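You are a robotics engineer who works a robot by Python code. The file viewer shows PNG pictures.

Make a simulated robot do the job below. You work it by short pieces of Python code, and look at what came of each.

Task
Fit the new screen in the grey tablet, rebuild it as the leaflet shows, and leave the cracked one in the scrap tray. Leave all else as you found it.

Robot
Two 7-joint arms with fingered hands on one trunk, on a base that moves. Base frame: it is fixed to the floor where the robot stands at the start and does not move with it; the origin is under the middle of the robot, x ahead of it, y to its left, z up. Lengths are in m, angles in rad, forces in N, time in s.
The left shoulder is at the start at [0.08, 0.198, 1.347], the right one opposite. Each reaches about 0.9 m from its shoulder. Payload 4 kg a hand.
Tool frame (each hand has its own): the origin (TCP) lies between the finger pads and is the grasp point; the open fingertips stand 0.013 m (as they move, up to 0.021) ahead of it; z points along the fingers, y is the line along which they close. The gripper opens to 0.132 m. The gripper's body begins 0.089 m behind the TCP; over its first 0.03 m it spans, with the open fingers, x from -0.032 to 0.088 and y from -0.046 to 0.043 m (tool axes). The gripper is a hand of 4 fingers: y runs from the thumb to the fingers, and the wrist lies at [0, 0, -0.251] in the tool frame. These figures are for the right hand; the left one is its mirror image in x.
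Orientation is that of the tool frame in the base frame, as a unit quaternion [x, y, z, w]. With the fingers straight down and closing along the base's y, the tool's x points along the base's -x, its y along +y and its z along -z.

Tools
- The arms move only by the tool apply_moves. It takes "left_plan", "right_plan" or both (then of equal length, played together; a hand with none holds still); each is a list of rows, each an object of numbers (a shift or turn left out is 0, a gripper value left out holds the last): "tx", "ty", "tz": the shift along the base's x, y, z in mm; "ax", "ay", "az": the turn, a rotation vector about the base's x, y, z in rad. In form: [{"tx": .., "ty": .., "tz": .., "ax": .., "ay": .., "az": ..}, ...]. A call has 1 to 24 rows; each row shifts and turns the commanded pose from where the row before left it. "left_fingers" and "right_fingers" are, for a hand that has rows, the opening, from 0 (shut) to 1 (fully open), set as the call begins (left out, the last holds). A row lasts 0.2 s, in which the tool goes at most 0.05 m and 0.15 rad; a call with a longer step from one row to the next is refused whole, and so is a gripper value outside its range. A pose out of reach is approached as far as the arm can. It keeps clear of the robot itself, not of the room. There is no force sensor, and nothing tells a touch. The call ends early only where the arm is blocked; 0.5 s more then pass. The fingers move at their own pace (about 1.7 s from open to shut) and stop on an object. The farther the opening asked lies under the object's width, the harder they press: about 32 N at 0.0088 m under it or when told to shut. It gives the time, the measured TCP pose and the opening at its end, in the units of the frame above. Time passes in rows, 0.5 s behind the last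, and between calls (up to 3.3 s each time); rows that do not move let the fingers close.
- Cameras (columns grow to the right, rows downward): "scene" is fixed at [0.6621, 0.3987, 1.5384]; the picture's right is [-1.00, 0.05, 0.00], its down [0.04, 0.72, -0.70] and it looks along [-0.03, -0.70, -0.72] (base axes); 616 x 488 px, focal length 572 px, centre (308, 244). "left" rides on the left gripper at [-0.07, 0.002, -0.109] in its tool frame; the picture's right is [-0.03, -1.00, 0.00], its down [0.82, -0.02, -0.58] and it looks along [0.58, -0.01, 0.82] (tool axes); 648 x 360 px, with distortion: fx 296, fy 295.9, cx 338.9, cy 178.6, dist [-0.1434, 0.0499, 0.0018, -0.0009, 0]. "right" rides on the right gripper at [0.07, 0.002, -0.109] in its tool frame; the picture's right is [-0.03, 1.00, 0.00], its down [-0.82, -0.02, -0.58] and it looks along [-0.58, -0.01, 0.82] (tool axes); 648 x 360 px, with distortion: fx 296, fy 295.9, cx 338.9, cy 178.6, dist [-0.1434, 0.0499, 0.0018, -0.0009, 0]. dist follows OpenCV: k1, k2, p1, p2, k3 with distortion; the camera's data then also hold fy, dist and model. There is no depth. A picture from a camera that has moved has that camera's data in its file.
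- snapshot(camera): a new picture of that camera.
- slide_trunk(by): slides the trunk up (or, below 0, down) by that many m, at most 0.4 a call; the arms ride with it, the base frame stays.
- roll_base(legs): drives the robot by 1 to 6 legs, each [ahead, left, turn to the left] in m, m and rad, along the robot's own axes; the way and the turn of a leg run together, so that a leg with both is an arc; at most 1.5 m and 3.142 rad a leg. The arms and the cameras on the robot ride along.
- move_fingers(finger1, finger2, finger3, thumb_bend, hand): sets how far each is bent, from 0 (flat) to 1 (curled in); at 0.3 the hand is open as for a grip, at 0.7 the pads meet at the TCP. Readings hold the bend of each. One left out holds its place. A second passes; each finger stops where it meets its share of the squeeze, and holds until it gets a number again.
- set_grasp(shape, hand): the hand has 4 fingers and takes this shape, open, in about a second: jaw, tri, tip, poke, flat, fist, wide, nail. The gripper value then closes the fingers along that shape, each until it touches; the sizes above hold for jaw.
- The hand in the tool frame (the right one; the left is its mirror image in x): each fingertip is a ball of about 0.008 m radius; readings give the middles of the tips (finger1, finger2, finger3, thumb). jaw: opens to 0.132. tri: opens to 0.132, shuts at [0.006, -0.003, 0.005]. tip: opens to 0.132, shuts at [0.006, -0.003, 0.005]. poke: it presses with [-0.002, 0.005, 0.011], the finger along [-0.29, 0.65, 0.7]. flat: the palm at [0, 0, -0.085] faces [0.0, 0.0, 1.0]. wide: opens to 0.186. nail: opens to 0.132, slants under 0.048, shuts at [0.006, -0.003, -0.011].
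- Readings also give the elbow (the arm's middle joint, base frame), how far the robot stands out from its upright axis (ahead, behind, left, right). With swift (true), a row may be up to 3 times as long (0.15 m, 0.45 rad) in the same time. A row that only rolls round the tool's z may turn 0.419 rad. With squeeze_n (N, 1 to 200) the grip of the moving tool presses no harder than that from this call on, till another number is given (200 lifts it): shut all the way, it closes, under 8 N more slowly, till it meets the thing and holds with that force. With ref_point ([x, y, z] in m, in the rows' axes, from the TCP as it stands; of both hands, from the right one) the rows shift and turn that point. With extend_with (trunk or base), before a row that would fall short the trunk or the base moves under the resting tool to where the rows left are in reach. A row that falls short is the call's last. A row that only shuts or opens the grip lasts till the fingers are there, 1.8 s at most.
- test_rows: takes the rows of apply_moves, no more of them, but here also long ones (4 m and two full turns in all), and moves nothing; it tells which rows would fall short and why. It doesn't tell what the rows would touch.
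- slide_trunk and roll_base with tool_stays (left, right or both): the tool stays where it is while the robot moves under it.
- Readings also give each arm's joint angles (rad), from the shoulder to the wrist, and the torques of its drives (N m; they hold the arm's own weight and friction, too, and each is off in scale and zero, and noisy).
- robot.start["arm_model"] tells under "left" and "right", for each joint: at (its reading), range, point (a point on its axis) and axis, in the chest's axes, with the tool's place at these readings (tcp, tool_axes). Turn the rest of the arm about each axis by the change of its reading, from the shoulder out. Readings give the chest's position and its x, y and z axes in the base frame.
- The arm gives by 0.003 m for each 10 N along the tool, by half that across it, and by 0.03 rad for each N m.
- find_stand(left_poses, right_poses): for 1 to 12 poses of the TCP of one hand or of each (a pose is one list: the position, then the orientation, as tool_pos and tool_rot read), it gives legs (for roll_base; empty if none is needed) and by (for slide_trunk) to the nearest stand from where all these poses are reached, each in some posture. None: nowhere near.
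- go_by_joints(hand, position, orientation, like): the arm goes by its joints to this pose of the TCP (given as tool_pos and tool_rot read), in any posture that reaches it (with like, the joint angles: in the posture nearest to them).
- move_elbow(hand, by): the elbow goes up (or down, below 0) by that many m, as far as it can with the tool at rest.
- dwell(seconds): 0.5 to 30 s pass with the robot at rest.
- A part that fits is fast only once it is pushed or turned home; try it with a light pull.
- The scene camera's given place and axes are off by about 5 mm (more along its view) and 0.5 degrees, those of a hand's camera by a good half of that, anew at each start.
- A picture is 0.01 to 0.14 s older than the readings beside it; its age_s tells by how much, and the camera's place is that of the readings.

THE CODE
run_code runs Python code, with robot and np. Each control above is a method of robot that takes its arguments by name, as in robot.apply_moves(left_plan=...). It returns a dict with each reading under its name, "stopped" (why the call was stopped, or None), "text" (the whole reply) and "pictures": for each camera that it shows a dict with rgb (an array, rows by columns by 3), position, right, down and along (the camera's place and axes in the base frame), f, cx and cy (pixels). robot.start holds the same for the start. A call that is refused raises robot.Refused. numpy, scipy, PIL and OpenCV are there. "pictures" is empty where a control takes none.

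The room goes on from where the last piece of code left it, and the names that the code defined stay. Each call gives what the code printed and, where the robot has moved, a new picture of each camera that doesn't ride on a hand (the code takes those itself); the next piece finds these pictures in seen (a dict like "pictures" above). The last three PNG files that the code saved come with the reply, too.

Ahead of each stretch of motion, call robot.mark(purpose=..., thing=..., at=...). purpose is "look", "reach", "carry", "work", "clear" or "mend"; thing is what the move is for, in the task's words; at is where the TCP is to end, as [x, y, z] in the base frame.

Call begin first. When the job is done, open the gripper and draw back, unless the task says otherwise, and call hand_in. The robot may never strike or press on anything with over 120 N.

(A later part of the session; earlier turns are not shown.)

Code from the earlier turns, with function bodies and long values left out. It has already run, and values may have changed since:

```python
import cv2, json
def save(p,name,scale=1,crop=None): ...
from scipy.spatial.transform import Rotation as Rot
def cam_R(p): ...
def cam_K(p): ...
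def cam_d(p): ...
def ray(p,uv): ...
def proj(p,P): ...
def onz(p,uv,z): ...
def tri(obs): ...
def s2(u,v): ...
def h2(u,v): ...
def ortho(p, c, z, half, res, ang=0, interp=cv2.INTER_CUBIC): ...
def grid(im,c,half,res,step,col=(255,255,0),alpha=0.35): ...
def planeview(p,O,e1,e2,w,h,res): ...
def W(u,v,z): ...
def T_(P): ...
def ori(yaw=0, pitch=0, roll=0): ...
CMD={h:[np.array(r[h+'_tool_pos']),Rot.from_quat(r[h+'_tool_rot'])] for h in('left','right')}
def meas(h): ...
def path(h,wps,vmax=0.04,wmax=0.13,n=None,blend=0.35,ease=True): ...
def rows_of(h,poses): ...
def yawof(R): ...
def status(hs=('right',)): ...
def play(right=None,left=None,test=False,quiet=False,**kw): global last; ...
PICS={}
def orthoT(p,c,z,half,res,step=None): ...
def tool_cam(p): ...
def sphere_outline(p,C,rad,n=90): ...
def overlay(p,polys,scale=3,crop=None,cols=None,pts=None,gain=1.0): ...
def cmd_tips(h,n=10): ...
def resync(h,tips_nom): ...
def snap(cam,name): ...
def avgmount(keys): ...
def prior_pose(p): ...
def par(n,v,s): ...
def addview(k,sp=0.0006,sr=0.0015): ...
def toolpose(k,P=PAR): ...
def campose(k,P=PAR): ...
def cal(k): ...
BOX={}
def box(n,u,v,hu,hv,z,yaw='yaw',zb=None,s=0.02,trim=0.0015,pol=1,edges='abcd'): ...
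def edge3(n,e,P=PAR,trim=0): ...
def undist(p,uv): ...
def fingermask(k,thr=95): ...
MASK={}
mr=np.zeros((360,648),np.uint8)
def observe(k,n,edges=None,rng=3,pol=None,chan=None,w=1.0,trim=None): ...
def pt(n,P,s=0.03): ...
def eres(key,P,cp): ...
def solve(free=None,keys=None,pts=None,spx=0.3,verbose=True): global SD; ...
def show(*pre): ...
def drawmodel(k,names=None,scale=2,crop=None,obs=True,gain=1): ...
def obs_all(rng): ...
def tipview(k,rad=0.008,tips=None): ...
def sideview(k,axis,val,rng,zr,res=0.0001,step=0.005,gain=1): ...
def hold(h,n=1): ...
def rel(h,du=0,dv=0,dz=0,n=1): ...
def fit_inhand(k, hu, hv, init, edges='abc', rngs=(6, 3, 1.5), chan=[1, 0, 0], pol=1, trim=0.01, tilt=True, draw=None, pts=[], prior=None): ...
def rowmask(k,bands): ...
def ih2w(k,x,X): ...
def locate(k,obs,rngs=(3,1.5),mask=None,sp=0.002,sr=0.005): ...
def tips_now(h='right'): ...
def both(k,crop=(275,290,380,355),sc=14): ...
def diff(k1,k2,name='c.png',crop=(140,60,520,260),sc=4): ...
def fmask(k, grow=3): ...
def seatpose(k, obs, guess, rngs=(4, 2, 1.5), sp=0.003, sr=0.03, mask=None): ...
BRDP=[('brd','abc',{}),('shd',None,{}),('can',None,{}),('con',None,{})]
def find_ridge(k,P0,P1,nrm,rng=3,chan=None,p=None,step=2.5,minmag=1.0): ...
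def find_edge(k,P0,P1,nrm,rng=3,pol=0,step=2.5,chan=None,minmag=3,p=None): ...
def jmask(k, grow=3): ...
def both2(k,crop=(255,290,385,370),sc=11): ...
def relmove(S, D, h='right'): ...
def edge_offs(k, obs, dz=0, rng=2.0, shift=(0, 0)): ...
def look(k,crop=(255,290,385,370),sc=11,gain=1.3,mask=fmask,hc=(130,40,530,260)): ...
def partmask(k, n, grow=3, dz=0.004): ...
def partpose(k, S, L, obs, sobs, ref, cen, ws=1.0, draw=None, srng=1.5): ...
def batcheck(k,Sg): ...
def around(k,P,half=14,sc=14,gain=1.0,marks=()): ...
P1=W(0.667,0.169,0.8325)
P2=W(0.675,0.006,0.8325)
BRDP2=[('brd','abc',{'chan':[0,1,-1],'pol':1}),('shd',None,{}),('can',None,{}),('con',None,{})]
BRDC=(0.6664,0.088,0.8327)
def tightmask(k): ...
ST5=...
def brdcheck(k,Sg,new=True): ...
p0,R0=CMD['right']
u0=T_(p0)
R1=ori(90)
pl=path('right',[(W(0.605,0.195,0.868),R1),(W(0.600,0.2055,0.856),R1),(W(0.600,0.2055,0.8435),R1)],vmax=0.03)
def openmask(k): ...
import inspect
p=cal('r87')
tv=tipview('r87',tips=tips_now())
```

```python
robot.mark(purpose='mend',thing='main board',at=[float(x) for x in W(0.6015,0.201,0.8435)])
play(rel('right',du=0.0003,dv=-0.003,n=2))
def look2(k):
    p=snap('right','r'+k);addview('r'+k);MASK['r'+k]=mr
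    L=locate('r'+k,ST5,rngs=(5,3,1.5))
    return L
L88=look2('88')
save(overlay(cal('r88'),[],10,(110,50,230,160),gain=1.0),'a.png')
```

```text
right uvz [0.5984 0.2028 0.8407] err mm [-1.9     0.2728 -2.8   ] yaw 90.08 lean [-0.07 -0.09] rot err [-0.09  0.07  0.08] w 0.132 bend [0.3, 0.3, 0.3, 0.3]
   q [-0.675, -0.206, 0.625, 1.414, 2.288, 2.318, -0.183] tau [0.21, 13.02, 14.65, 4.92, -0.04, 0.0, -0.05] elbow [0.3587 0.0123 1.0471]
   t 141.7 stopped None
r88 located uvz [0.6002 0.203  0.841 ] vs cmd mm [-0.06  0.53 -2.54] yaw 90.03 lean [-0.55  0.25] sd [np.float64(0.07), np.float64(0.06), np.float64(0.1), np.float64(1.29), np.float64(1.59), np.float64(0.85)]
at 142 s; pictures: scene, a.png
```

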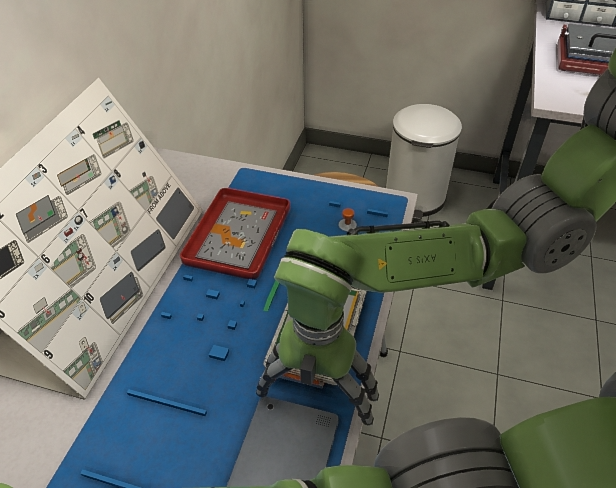

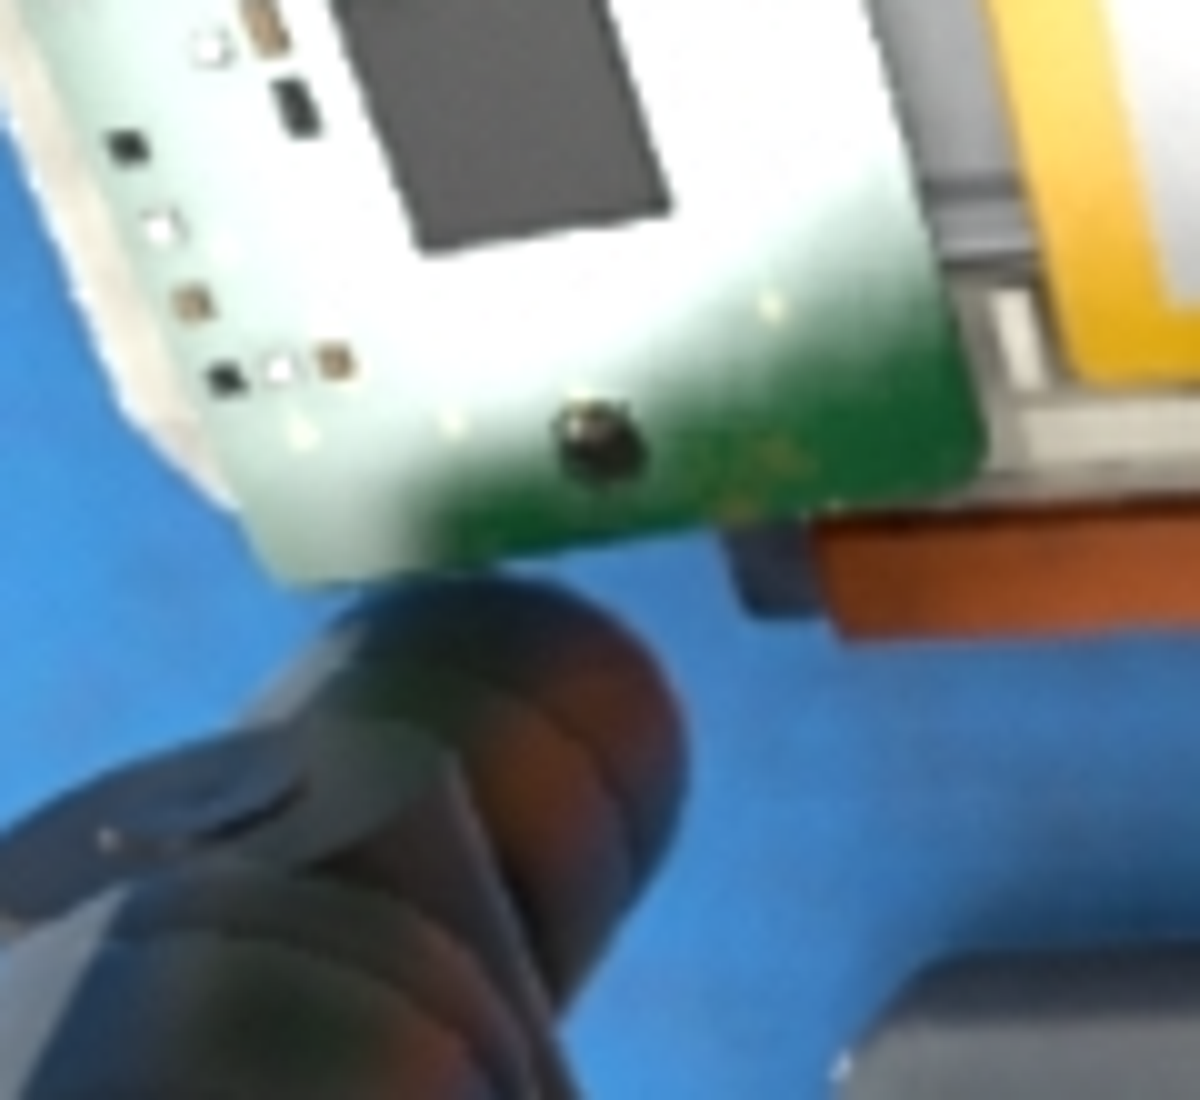

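```python
play(rel('right',du=0.0011,dv=-0.001,n=2))
L89=look2('89')
save(overlay(cal('r89'),[],10,(110,50,230,160),gain=1.0),'a.png')
save(np.hstack([around(k,P1+W(0,0.001,0.003),10,24) for k in('r87','r88','r89')]),'b.png')
```

```text
right uvz [0.6006 0.2026 0.8416] err mm [-0.8153  1.0805 -1.9   ] yaw 90.08 lean [-0.07 -0.09] rot err [-0.09  0.07  0.08] w 0.132 bend [0.3, 0.3, 0.3, 0.3]
   q [-0.672, -0.202, 0.625, 1.412, 2.288, 2.318, -0.185] tau [0.92, 13.07, 14.94, 5.17, 0.11, -0.01, 0.05] elbow [0.3614 0.0107 1.0509]
   t 142.5 stopped None
r89 located uvz [0.6019 0.2027 0.841 ] vs cmd mm [ 0.48  1.24 -2.53] yaw 90.04 lean [-0.57  0.22] sd [np.float64(0.07), np.float64(0.06), np.float64(0.1), np.float64(1.31), np.float64(1.61), np.float64(0.85)]
at 142 s; pictures: scene, a.png, b.png
```

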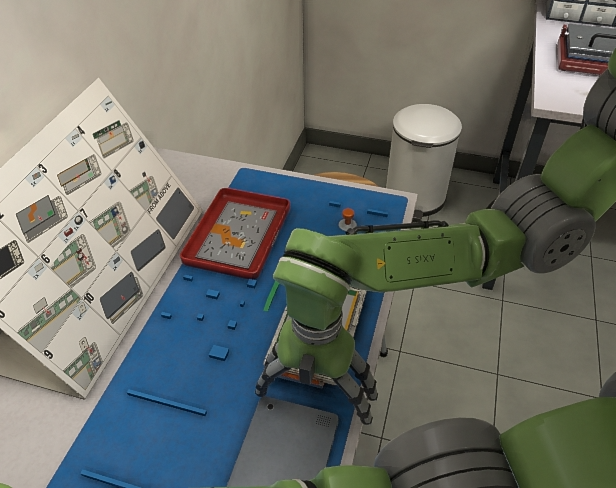

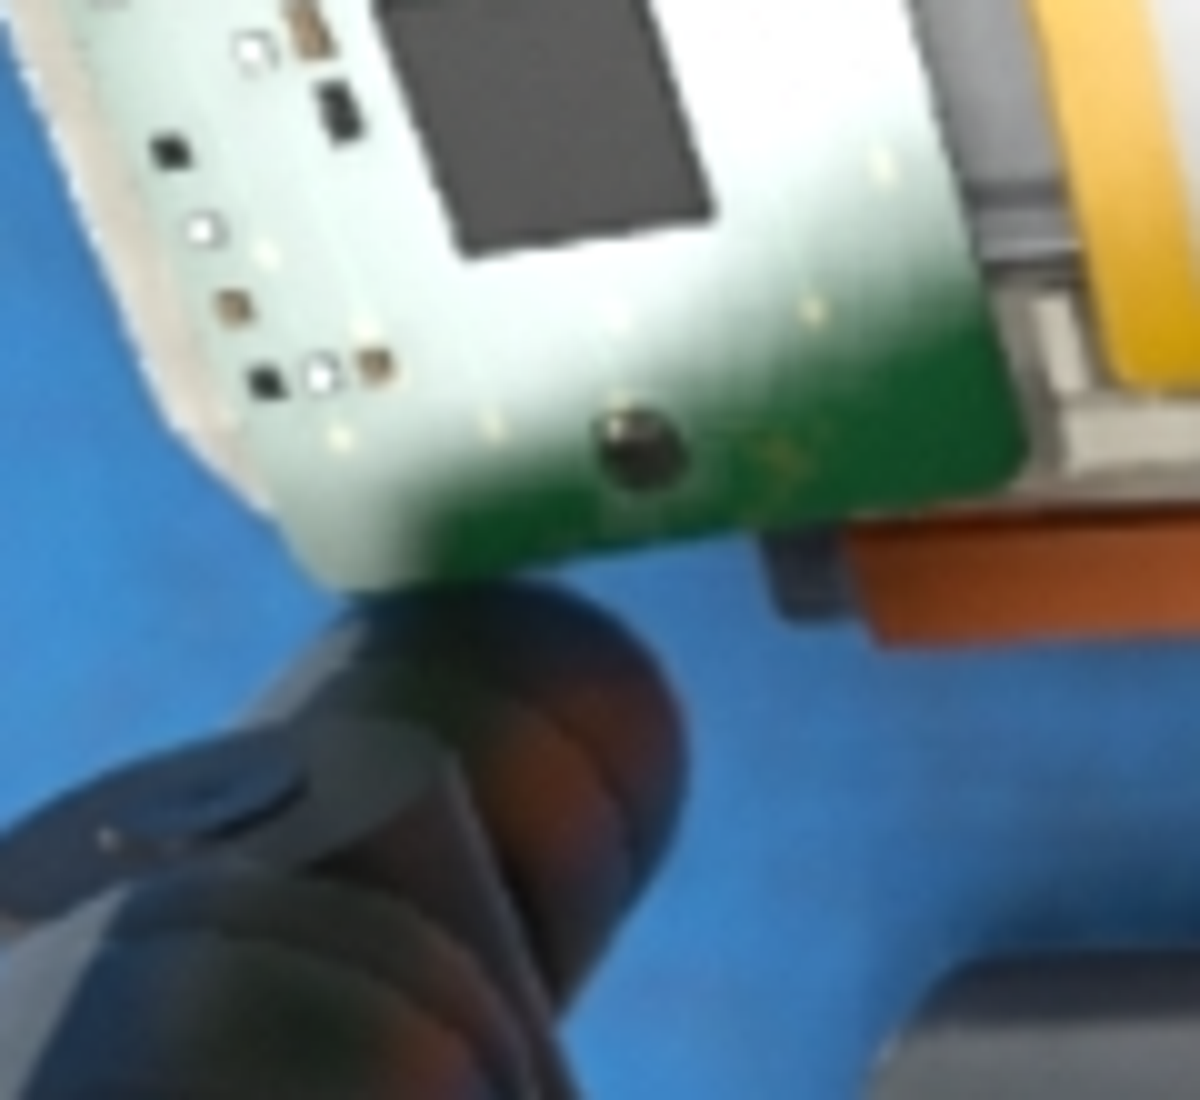

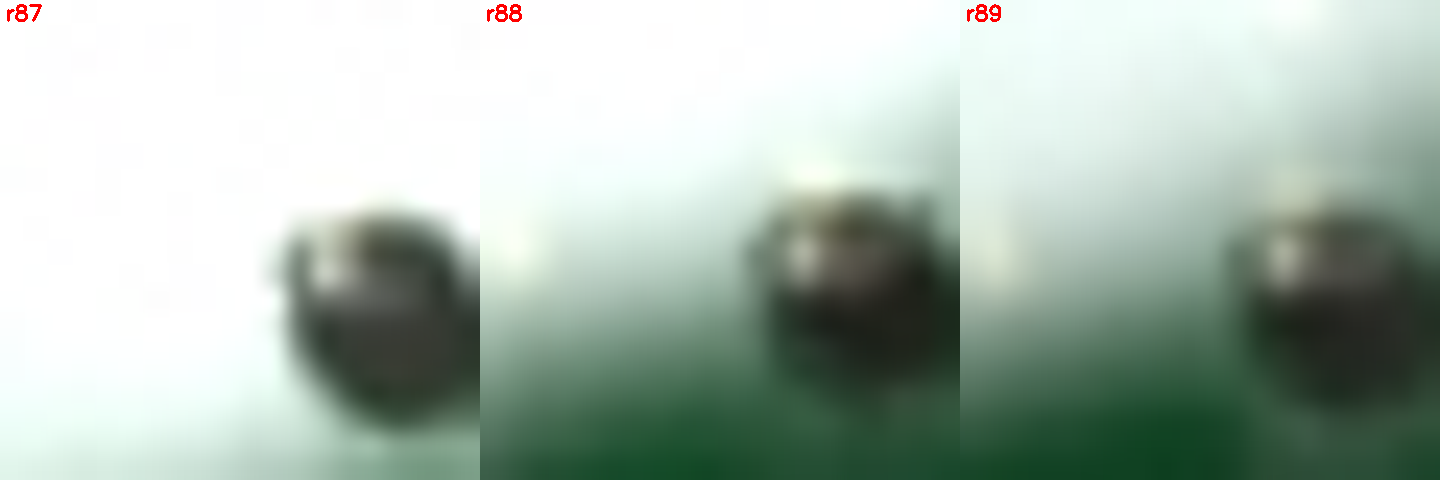

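```python
play(rel('right',du=0.001,dv=-0.0012,n=2))
L90=look2('90')
save(overlay(cal('r90'),[],10,(110,50,230,160),gain=1.0),'a.png')
save(np.hstack([around(k,P1+W(-0.001,0.001,0.003),10,24) for k in('r88','r89','r90')]),'b.png')
```

```text
right uvz [0.6014 0.2009 0.8433] err mm [-1.0344  0.6464 -0.2   ] yaw 90.08 lean [-0.07 -0.09] rot err [-0.09  0.07  0.08] w 0.132 bend [0.3, 0.3, 0.3, 0.3]
   q [-0.668, -0.204, 0.628, 1.412, 2.286, 2.321, -0.192] tau [0.51, 11.93, 14.76, 5.33, -0.05, 0.03, -0.03] elbow [0.361  0.0105 1.0502]
   t 143.1 stopped None
r90 located uvz [0.6025 0.2011 0.8415] vs cmd mm [ 0.13  0.83 -1.97] yaw 90.07 lean [-0.53  0.22] sd [np.float64(0.07), np.float64(0.06), np.float64(0.1), np.float64(1.33), np.float64(1.63), np.float64(0.85)]
at 143 s; pictures: scene, a.png, b.png
```

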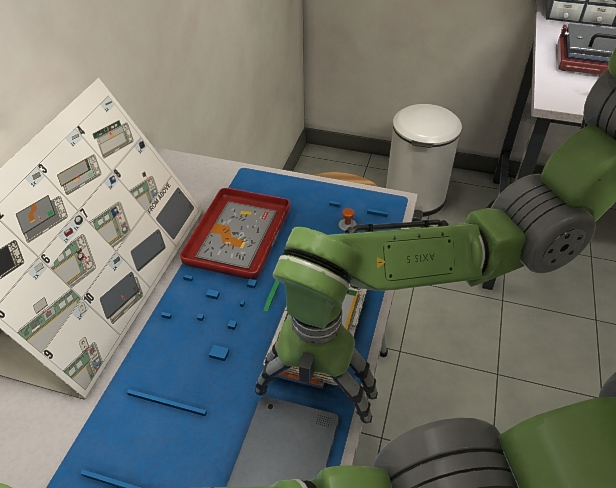

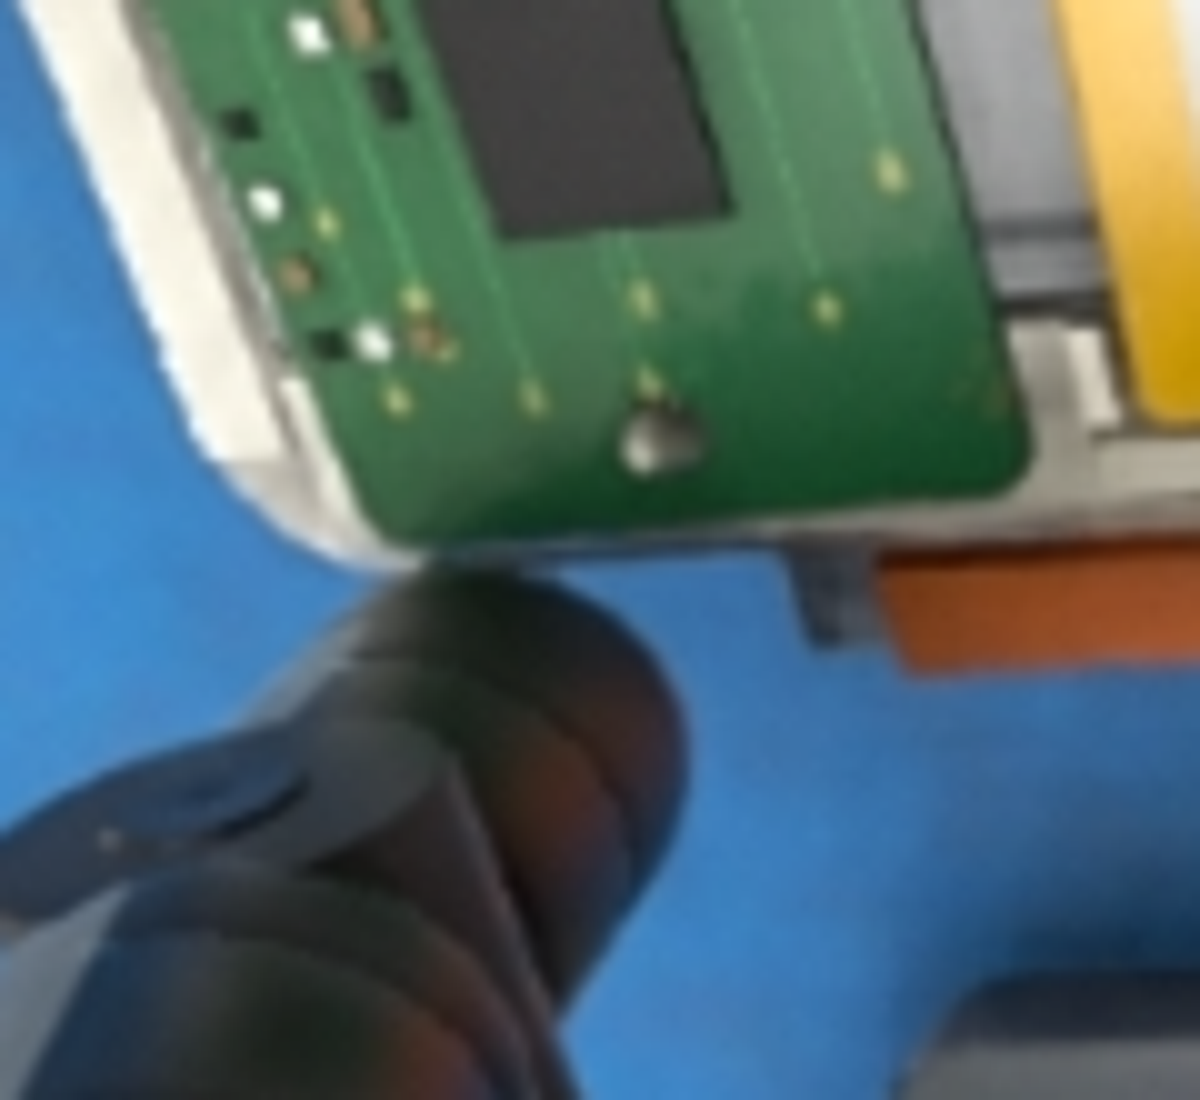

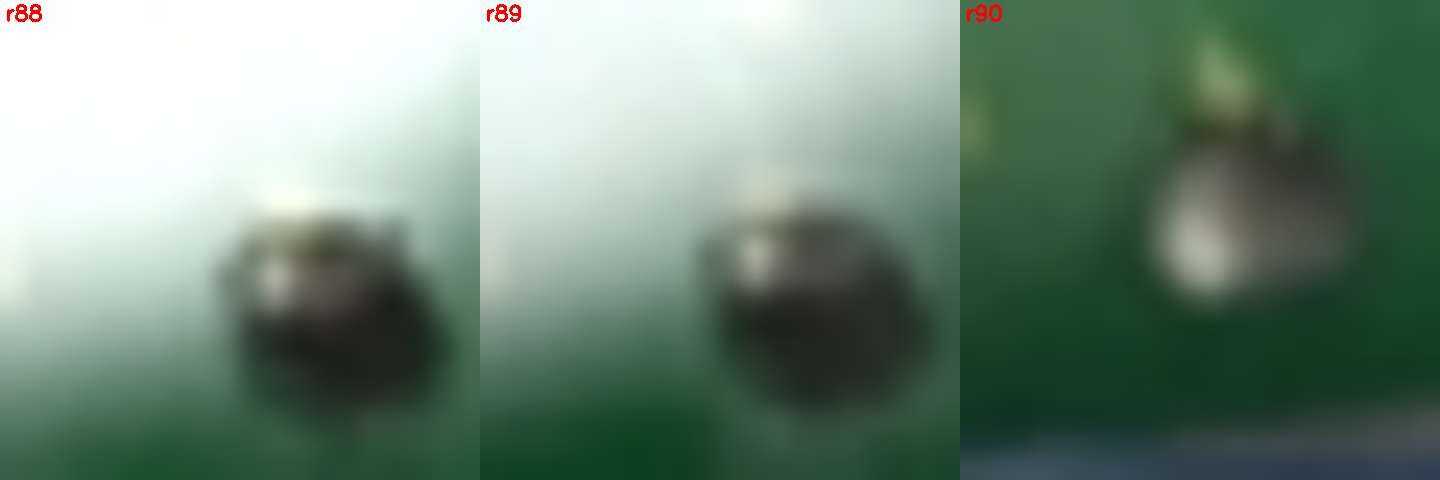

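```python
save(drawmodel('r90',['brd','frm','shd','can','con'],5,(90,0,350,130),gain=1.2,obs=False),'a.png')
print([n for n in BOX])
```

```text
['mat', 'cov', 'new', 'cA', 'cB', 'bA', 'bB', 'pA', 'k1', 'k2', 'k3', 'k4', 'k5', 'cvp', 'bat', 'bai', 'red', 'brd', 'shd', 'can', 'con', 'frm', 'sl', 'f1', 'f2', 'au', 'k6', 'k8', 'k7', 'bt2', 'bi2']
at 143 s; pictures: a.png
```

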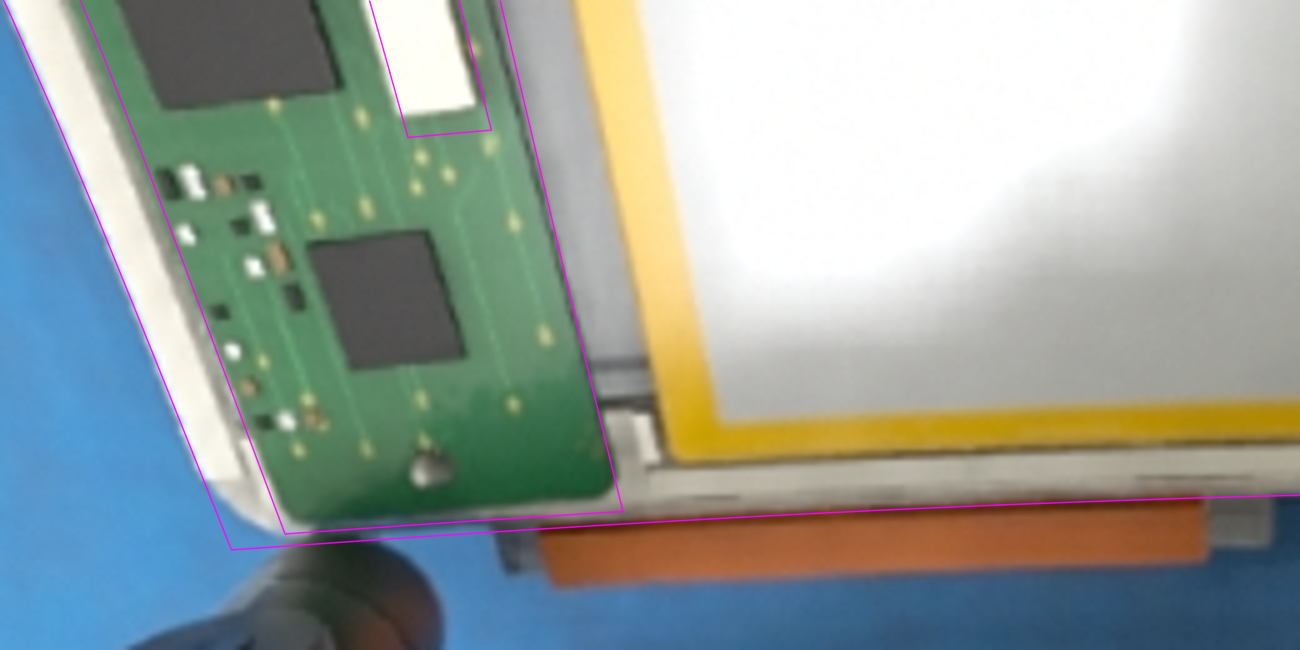

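```python
robot.mark(purpose='mend',thing='main board',at=[float(x) for x in W(0.625,0.034,0.855)])
R0=ori(90)
play(path('right',[(W(0.6025,0.202,0.862),R0),(W(0.612,0.17,0.868),R0),(W(0.625,0.06,0.868),R0),(W(0.625,0.034,0.858),R0)],vmax=0.035))
L91=look2('91');snap('scene','s91')
save(drawmodel('r91',['brd','frm','shd','can','con','bt2','bi2'],3,(100,0,560,360),gain=1.2,obs=True),'a.png')
save(overlay(cal('r91'),[],10,(120,30,260,160),gain=1.0),'b.png')
```

```text
right uvz [0.6238 0.033  0.8589] err mm [-1.1514 -1.0015  0.9   ] yaw 90.14 lean [0. 0.] rot err [0.   0.   0.14] w 0.132 bend [0.3, 0.3, 0.3, 0.3]
   q [-0.197, -0.445, 0.792, 1.524, 2.244, 2.384, -0.707] tau [-0.5, 8.13, 13.44, 5.26, -0.02, -0.11, 0.05] elbow [ 0.3234 -0.0253  1.0549]
   t 145.0 stopped None
r91 located uvz [0.6243 0.0349 0.8575] vs cmd mm [-0.68  0.91 -0.51] yaw 90.11 lean [-0.02  0.27] sd [np.float64(0.13), np.float64(0.33), np.float64(0.14), np.float64(1.53), np.float64(1.06), np.float64(0.65)]
at 145 s; pictures: scene, a.png, b.png
```

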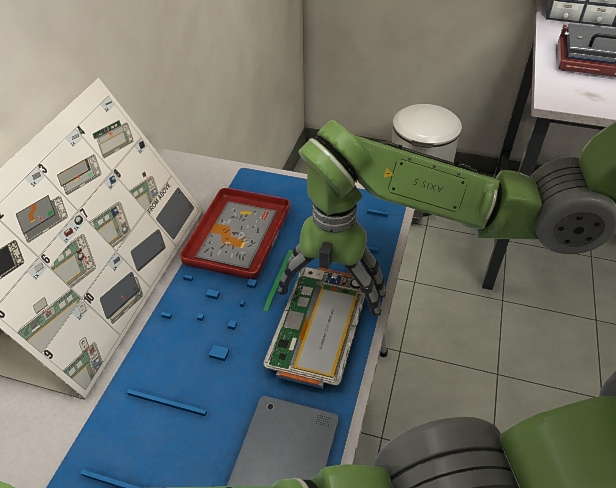

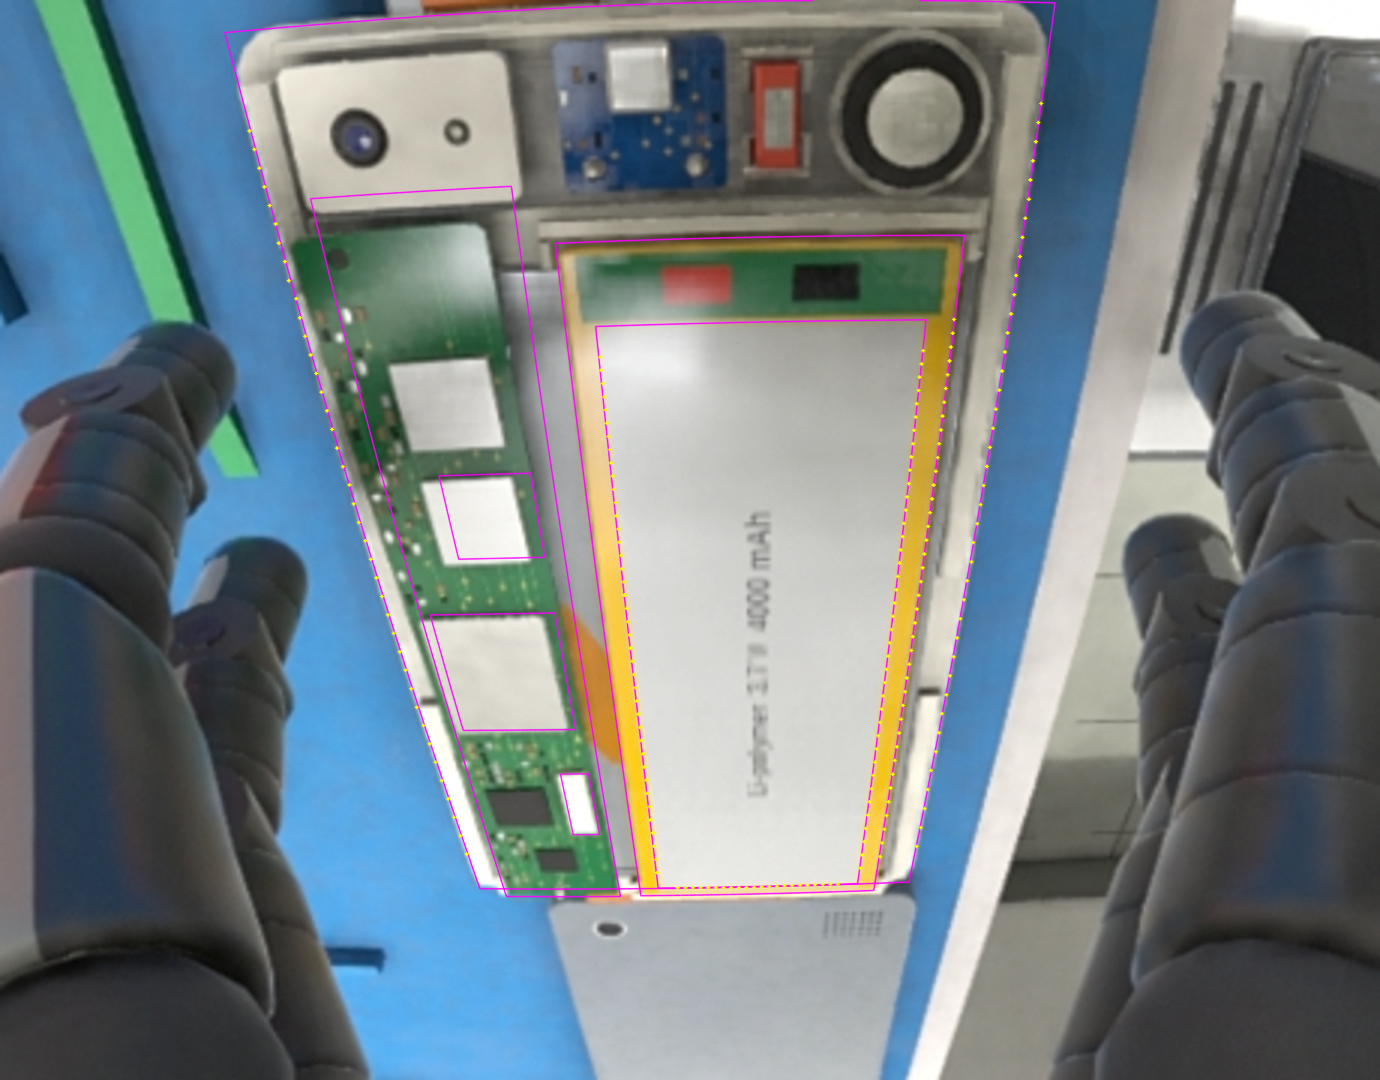

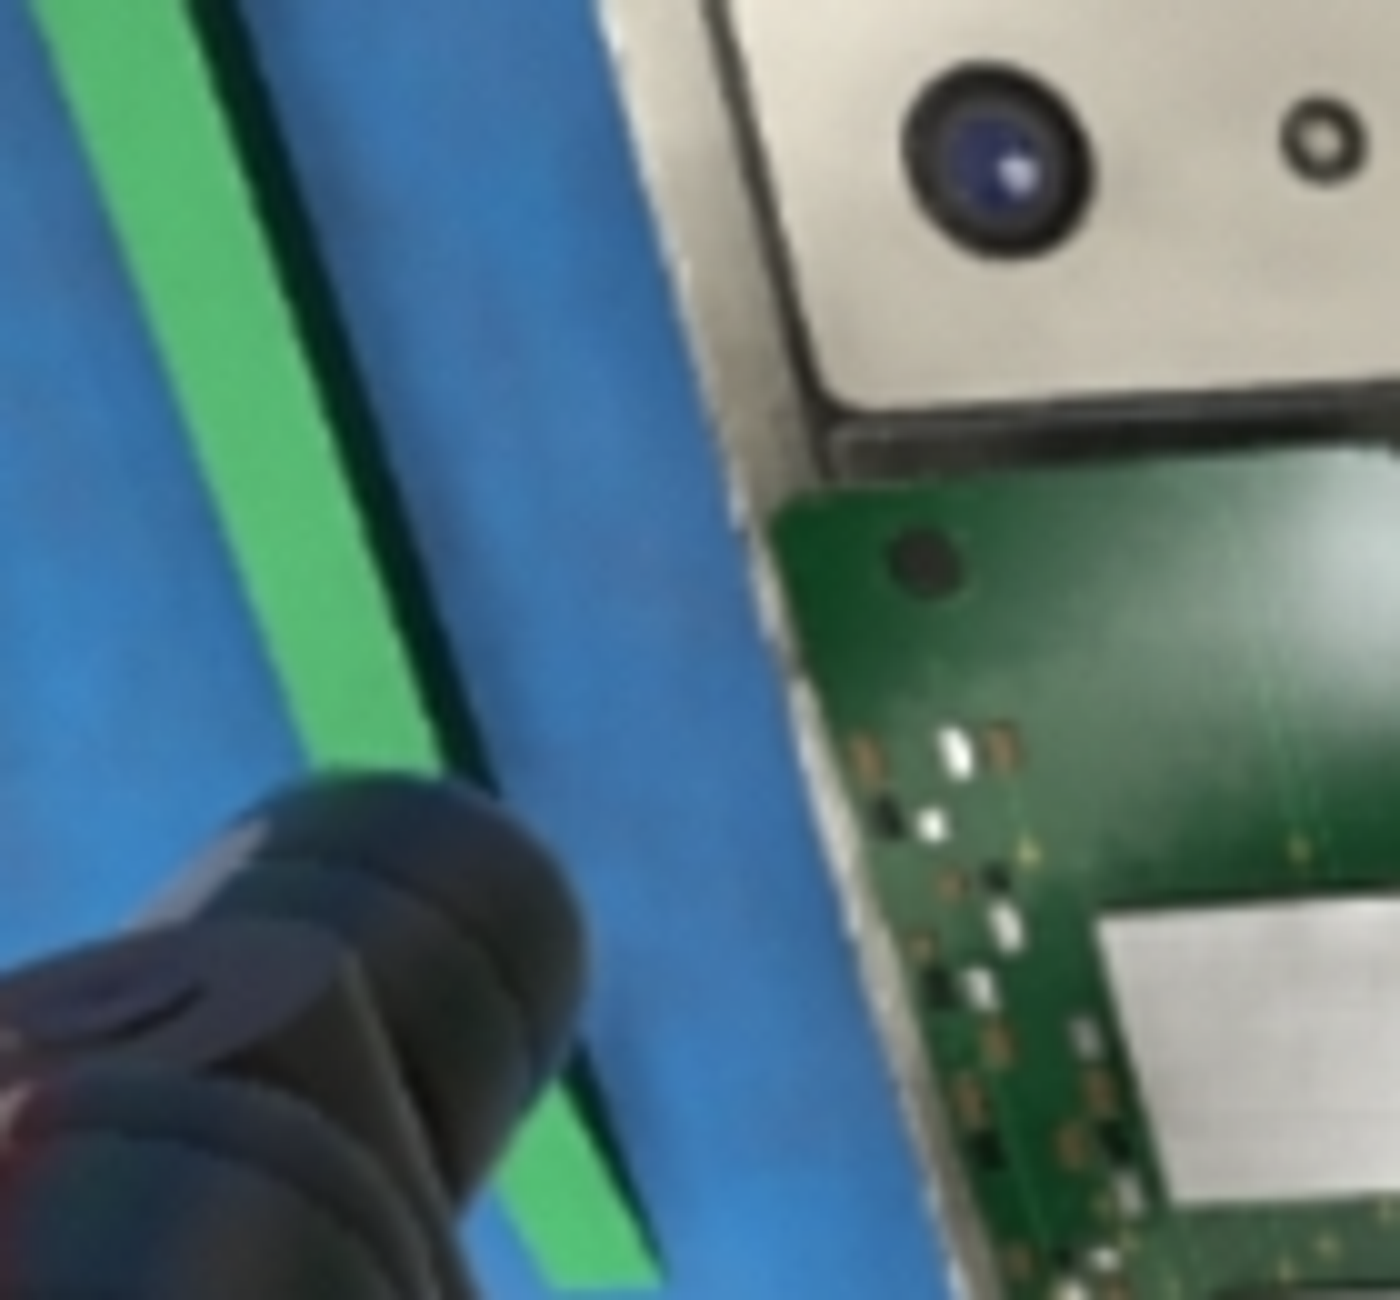

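```python
def show(k,c=(0.668,0.012),z=0.8325,half=(0.025,0.025)):
    im=orthoT(cal(k),c,z,half,0.0001,0.005);im=np.array(im);cv2.putText(im,k,(5,40),0,0.9,(255,0,0),2);return im
ks=[k for k in PICS if k[0]=='r' and k[-1]!='p']
for k in ks:
    try:
        uv=proj(cal(k),np.array([P2]))[0]
        if 0<uv[0]<648 and 0<uv[1]<360: print(k,uv.round(0),T_(toolpose(k)[0]).round(3),end=' | ')
    except Exception as e: pass
```

```text
r0 [353. 294.] [ 0.454 -0.085  0.926] | r1 [424. 149.] [ 0.628 -0.061  0.925] | r11 [265.  80.] [0.635 0.024 0.896] | r12 [266.  79.] [0.636 0.024 0.896] | r28 [157. 312.] [ 0.59  -0.145  0.831] | r29 [144. 345.] [ 0.592 -0.143  0.807] | r30 [144. 344.] [ 0.592 -0.142  0.808] | r41 [577. 249.] [ 0.837 -0.074  0.85 ] | r42 [608. 284.] [ 0.837 -0.074  0.822] | r43 [577. 249.] [ 0.837 -0.074  0.85 ] | r75 [152. 327.] [ 0.592 -0.142  0.819] | r76 [146. 344.] [ 0.593 -0.143  0.808] | r77 [145. 346.] [ 0.593 -0.143  0.807] | r78 [146. 342.] [ 0.592 -0.143  0.807] | r79 [156. 322.] [ 0.593 -0.143  0.821] | r91 [221.  83.] [0.624 0.035 0.857] |
at 145 s; pictures: none, as the robot has not moved
```

```python
ims=[show('r11'),show('r91'),show('r91',z=0.836)]
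save(np.hstack(ims),'a.png')
save(np.hstack([show('r41'),show('r43'),show('r28')]),'b.png')
save(np.hstack([overlay(PICS[k],[],14,(295,255,345,305),gain=1.4,pts=proj(cal(k),np.array([P2]))) for k in ('s11','s91')]),'c.png')
```

```text
at 145 s; pictures: a.png, b.png, c.png
```

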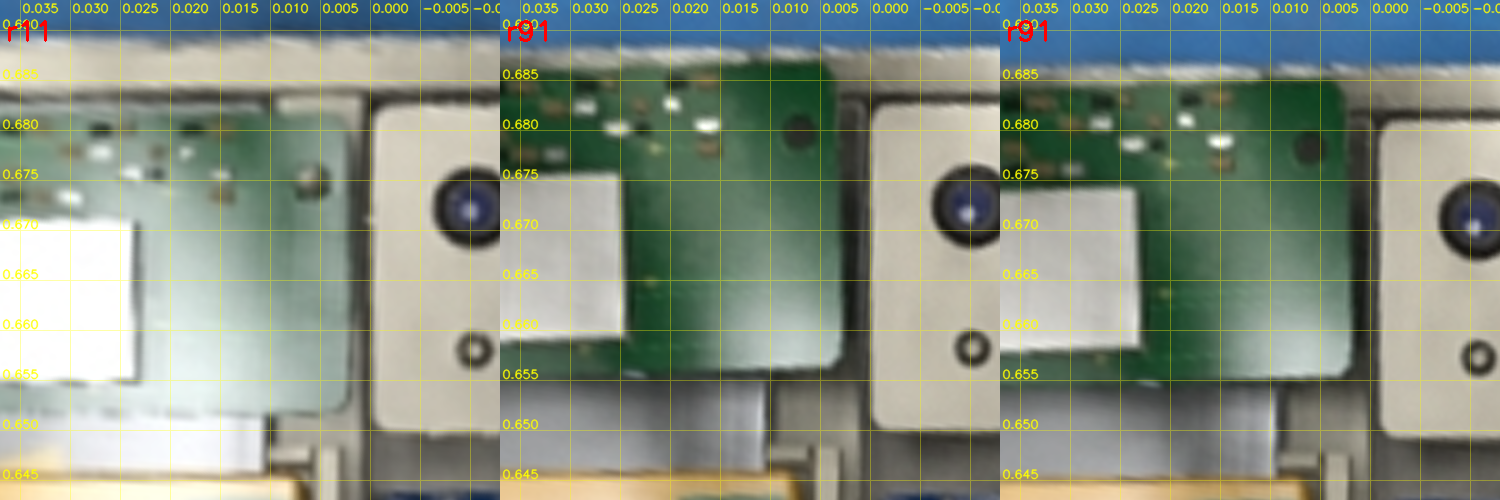

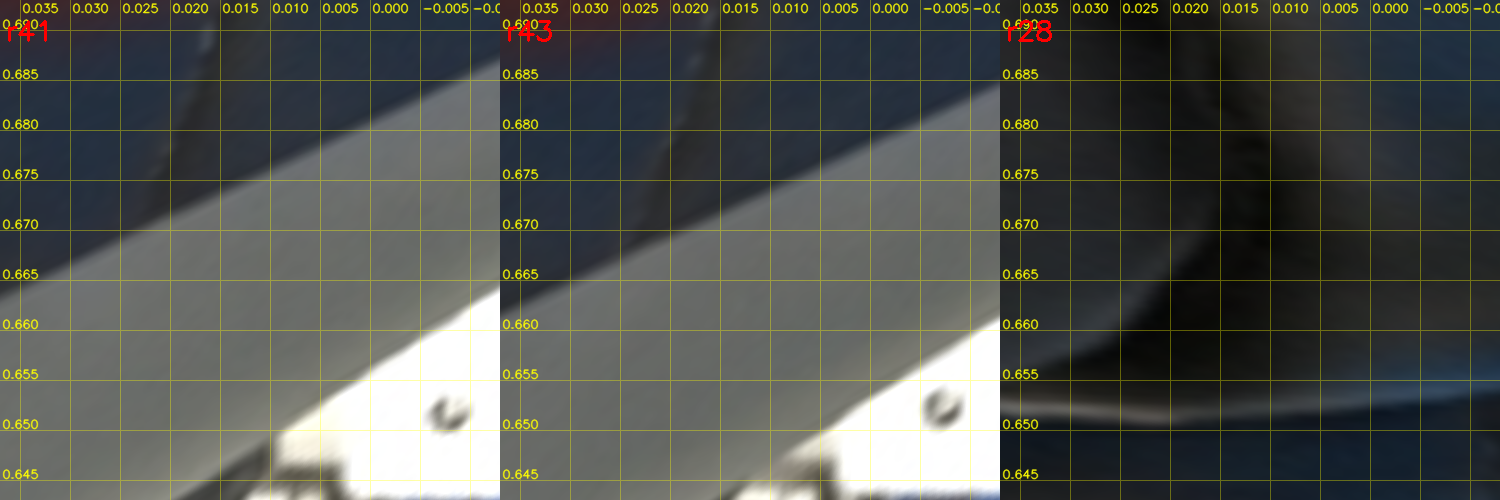

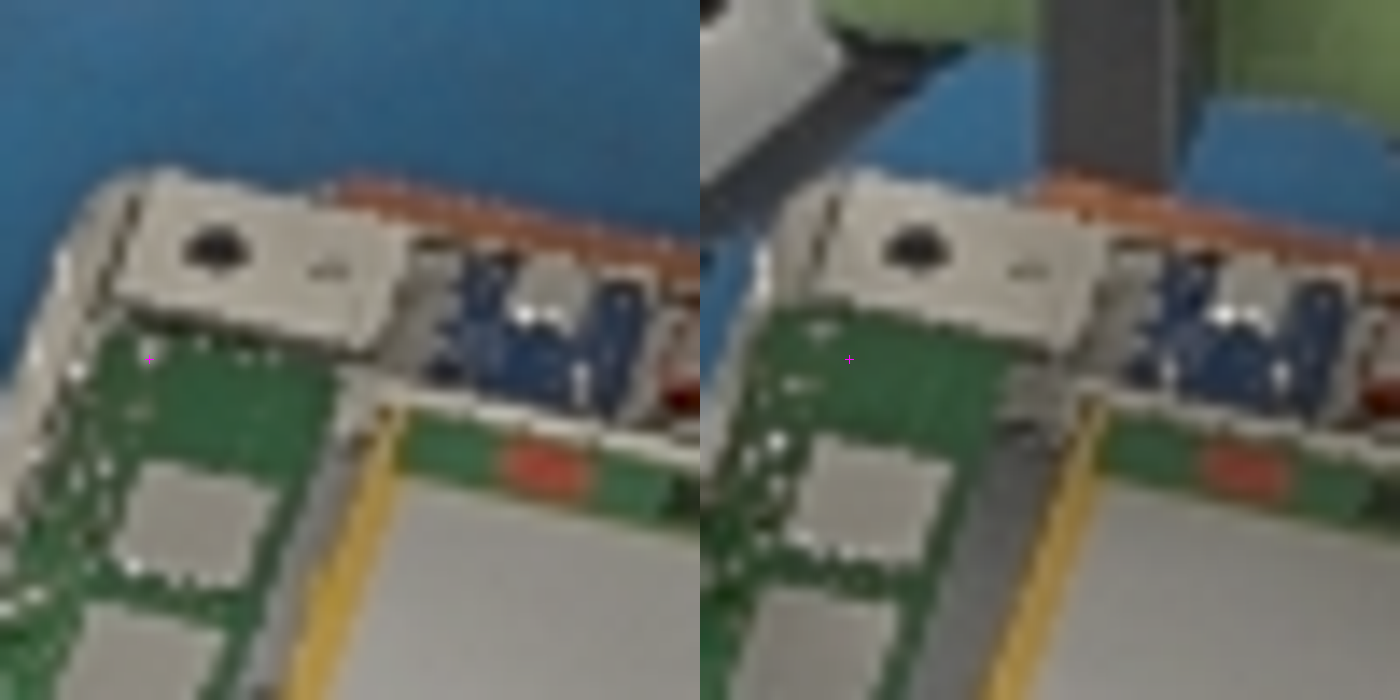

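```python
Rg=Rot.from_rotvec(W(0,0,-np.radians(1.25)))
# guess: hand pose in the board's seat frame
C1=W(0.667,0.169,0.8327)
Sg=(C1+Rg.apply(L91[0]-C1)-W(0,0,0.002),Rg*L91[1])
S91=seatpose('r91',BRDP,Sg,rngs=(4,2,1.5),sr=0.06)
t,r=partpose('91',S91,L91,BRDP,[('brd','bc',{})]+BRDP[1:],'s11',BRDC)
Rr=Rot.from_rotvec(np.radians(r))
for nm,P in (('+v hole',(0.667,0.169)),('-v hole',(0.675,0.006)),('-u edge -v',(0.6514,0.016)),('+u edge -v',(0.6814,0.016)),('+u edge f3',(0.6814,0.052))):
    d=np.array([P[0]-BRDC[0],P[1]-BRDC[1],-0.0004])*1e3;print('   ',nm,(t+Rr.apply(d)-d).round(2))
save(drawmodel('r91p',['brd','shd','can','con'],4,(170,50,340,320),gain=1.2,obs=True),'a.png')
```

```text
r91p located uvz [0.6215 0.0358 0.8551] vs cmd mm [ 0.13 -0.08 -0.34] yaw 88.79 lean [-0.23  1.48] sd [np.float64(0.26), np.float64(0.26), np.float64(0.85), np.float64(2.78), np.float64(8.38), np.float64(1.76)]
91 part off seat: uvz mm [ 1.68 -0.35  1.38] rot about u,v,z deg [-1.24 -0.06  1.33] sd [0.07 0.08 0.1 ] [0.11 0.27 0.05] n scene 70
    +v hole [-0.2  -0.38 -0.37]
    -v hole [ 3.57 -0.12  3.16]
    -u edge -v [ 3.35 -0.67  2.93]
    +u edge -v [3.34 0.03 2.95]
    +u edge f3 [2.51 0.01 2.18]
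at 145 s; pictures: a.png
```

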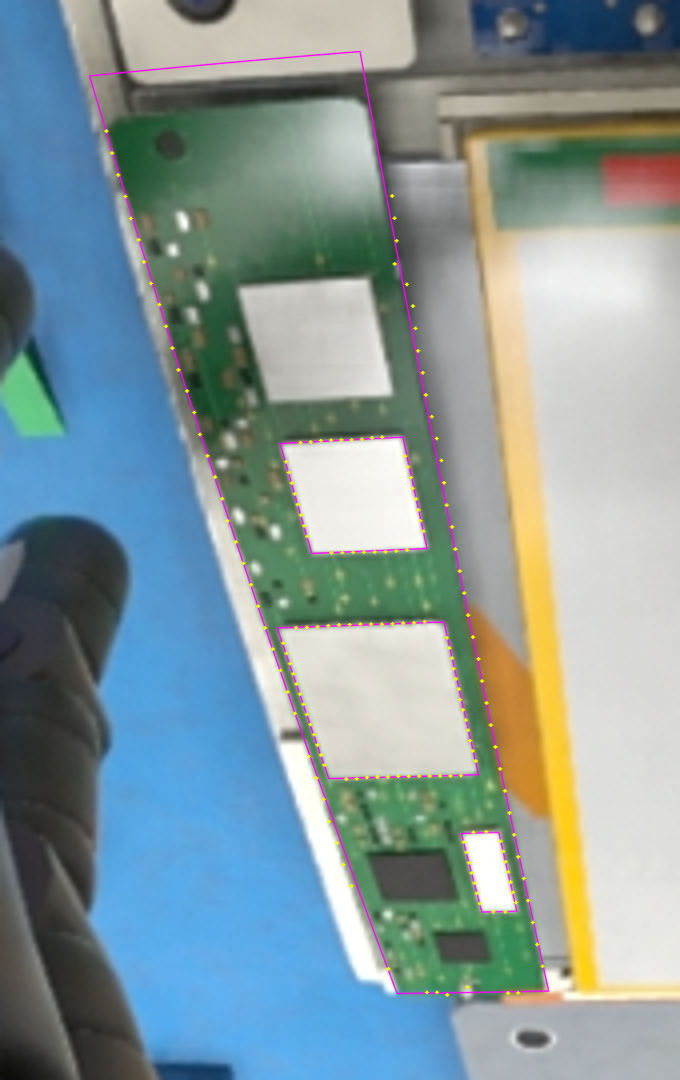

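```python
robot.mark(purpose='mend',thing='main board',at=[float(x) for x in W(0.6145,0.034,0.844)])
play(path('right',[(W(0.622,0.034,0.847),R0),(W(0.6195,0.034,0.844),R0)],n=3,blend=0.0,ease=False))
L92=look2('92')
save(overlay(cal('r92'),tipview('r92',tips=tips_now()),10,(120,30,260,160),gain=1.0,pts=proj(cal('r92'),np.array([W(0.6748,0.0058,0.8355)]))),'a.png')
```

```text
right uvz [0.6189 0.0342 0.843 ] err mm [-0.633   0.2286 -1.    ] yaw 90.14 lean [-0.07 -0.09] rot err [-0.09  0.07  0.14] w 0.132 bend [0.3, 0.3, 0.3, 0.3]
   q [-0.201, -0.442, 0.74, 1.536, 2.288, 2.32, -0.656] tau [-0.23, 8.86, 13.41, 4.93, 0.08, -0.05, 0.0] elbow [ 0.3173 -0.0258  1.0499]
   t 146.0 stopped None
r92 located uvz [0.6191 0.0344 0.842 ] vs cmd mm [-0.39  0.43 -1.99] yaw 90.03 lean [0.02 0.08] sd [np.float64(0.1), np.float64(0.27), np.float64(0.13), np.float64(1.36), np.float64(0.84), np.float64(0.67)]
at 146 s; pictures: scene, a.png
```

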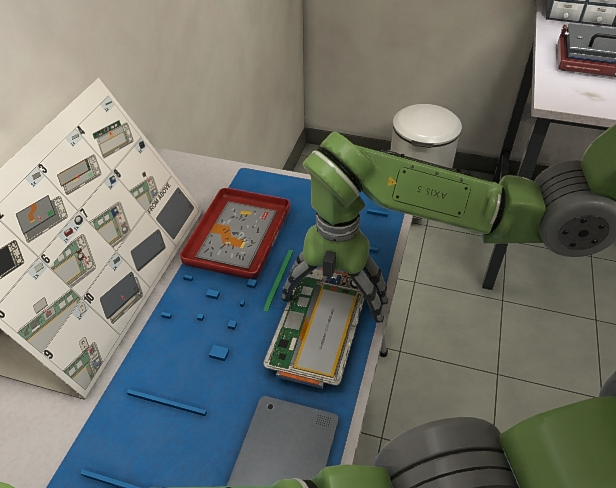

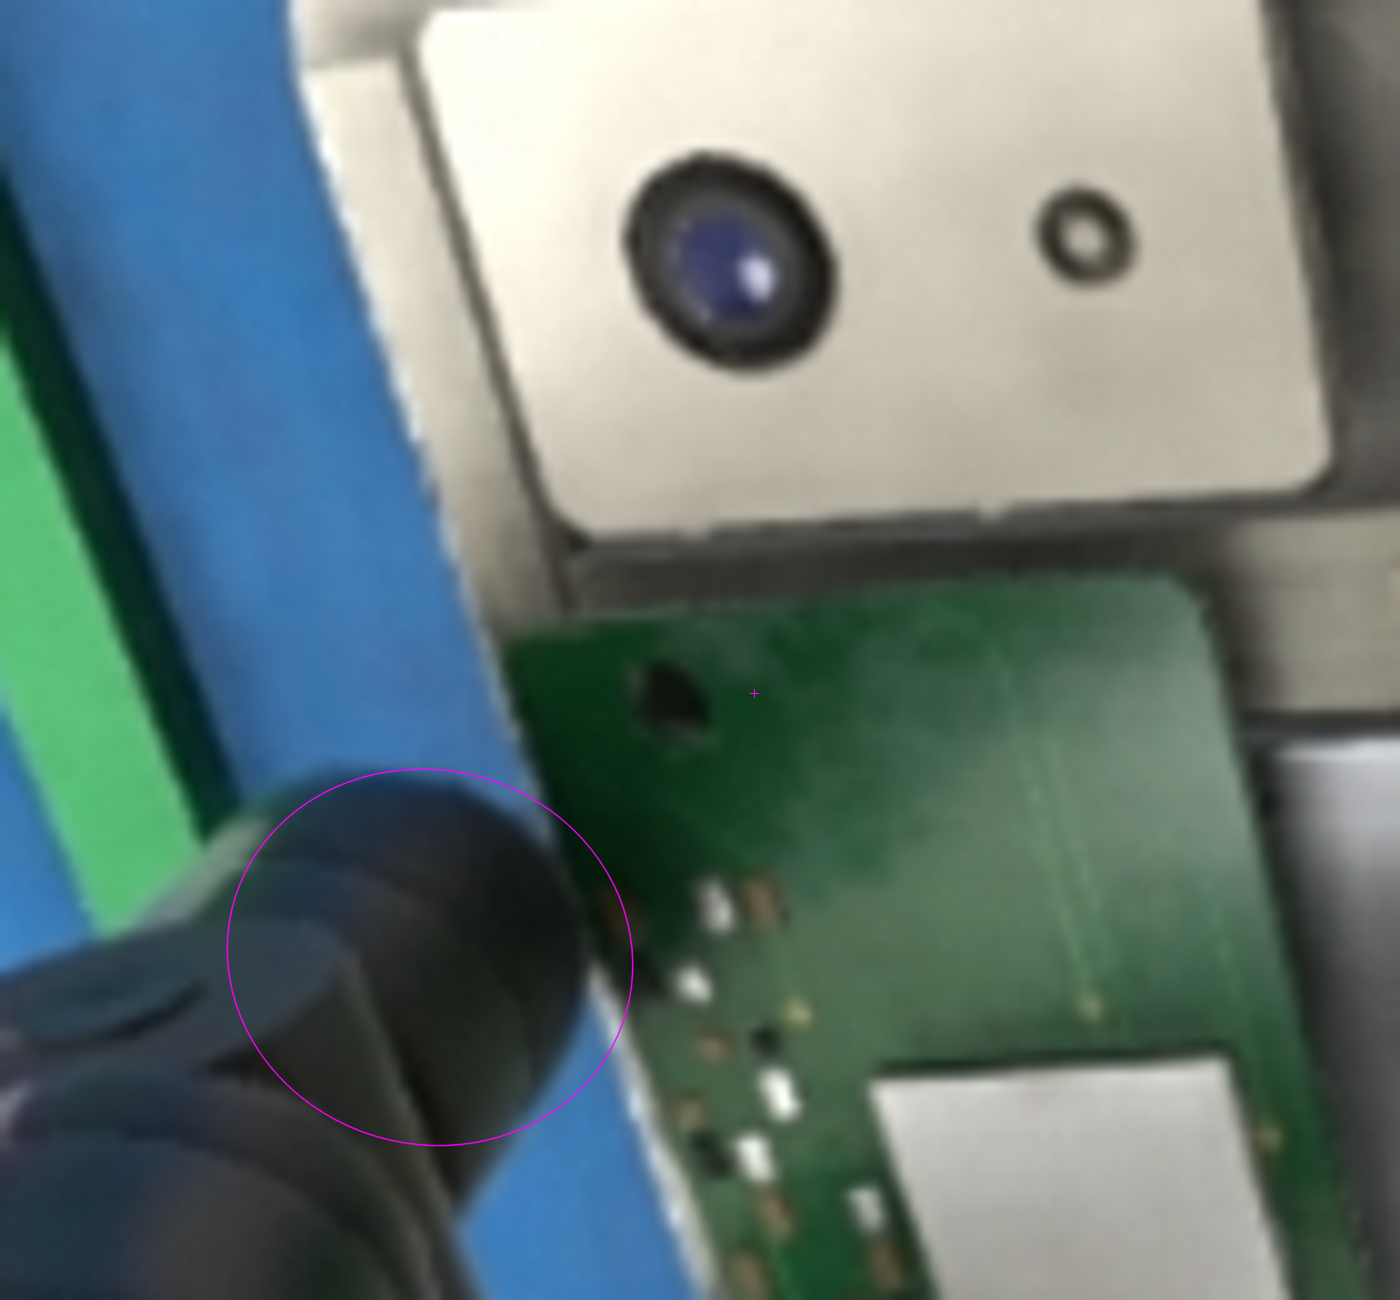

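```python
p0=CMD['right'][0]
play([(p0+W(-0.0009*(i+1),0,0.0008),R0) for i in range(4)])
L93=look2('93')
save(overlay(cal('r93'),[],10,(120,30,260,160),gain=1.0,pts=proj(cal('r93'),np.array([W(0.6748,0.0058,0.8355)]))),'a.png')
```

```text
right uvz [0.6148 0.0328 0.8434] err mm [-1.0938 -1.1855 -1.4   ] yaw 90.14 lean [ 0.09 -0.07] rot err [-0.07 -0.09  0.14] w 0.132 bend [0.3, 0.3, 0.3, 0.3]
   q [-0.202, -0.454, 0.744, 1.548, 2.286, 2.321, -0.658] tau [-0.15, 7.53, 13.18, 5.24, -0.02, 0.03, 0.1] elbow [ 0.3165 -0.0276  1.0503]
   t 147.0 stopped None
r93 located uvz [0.6162 0.0343 0.8427] vs cmd mm [ 0.34  0.34 -2.08] yaw 90.07 lean [0.11 0.13] sd [np.float64(0.1), np.float64(0.28), np.float64(0.13), np.float64(1.39), np.float64(0.83), np.float64(0.7)]
at 147 s; pictures: scene, a.png
```

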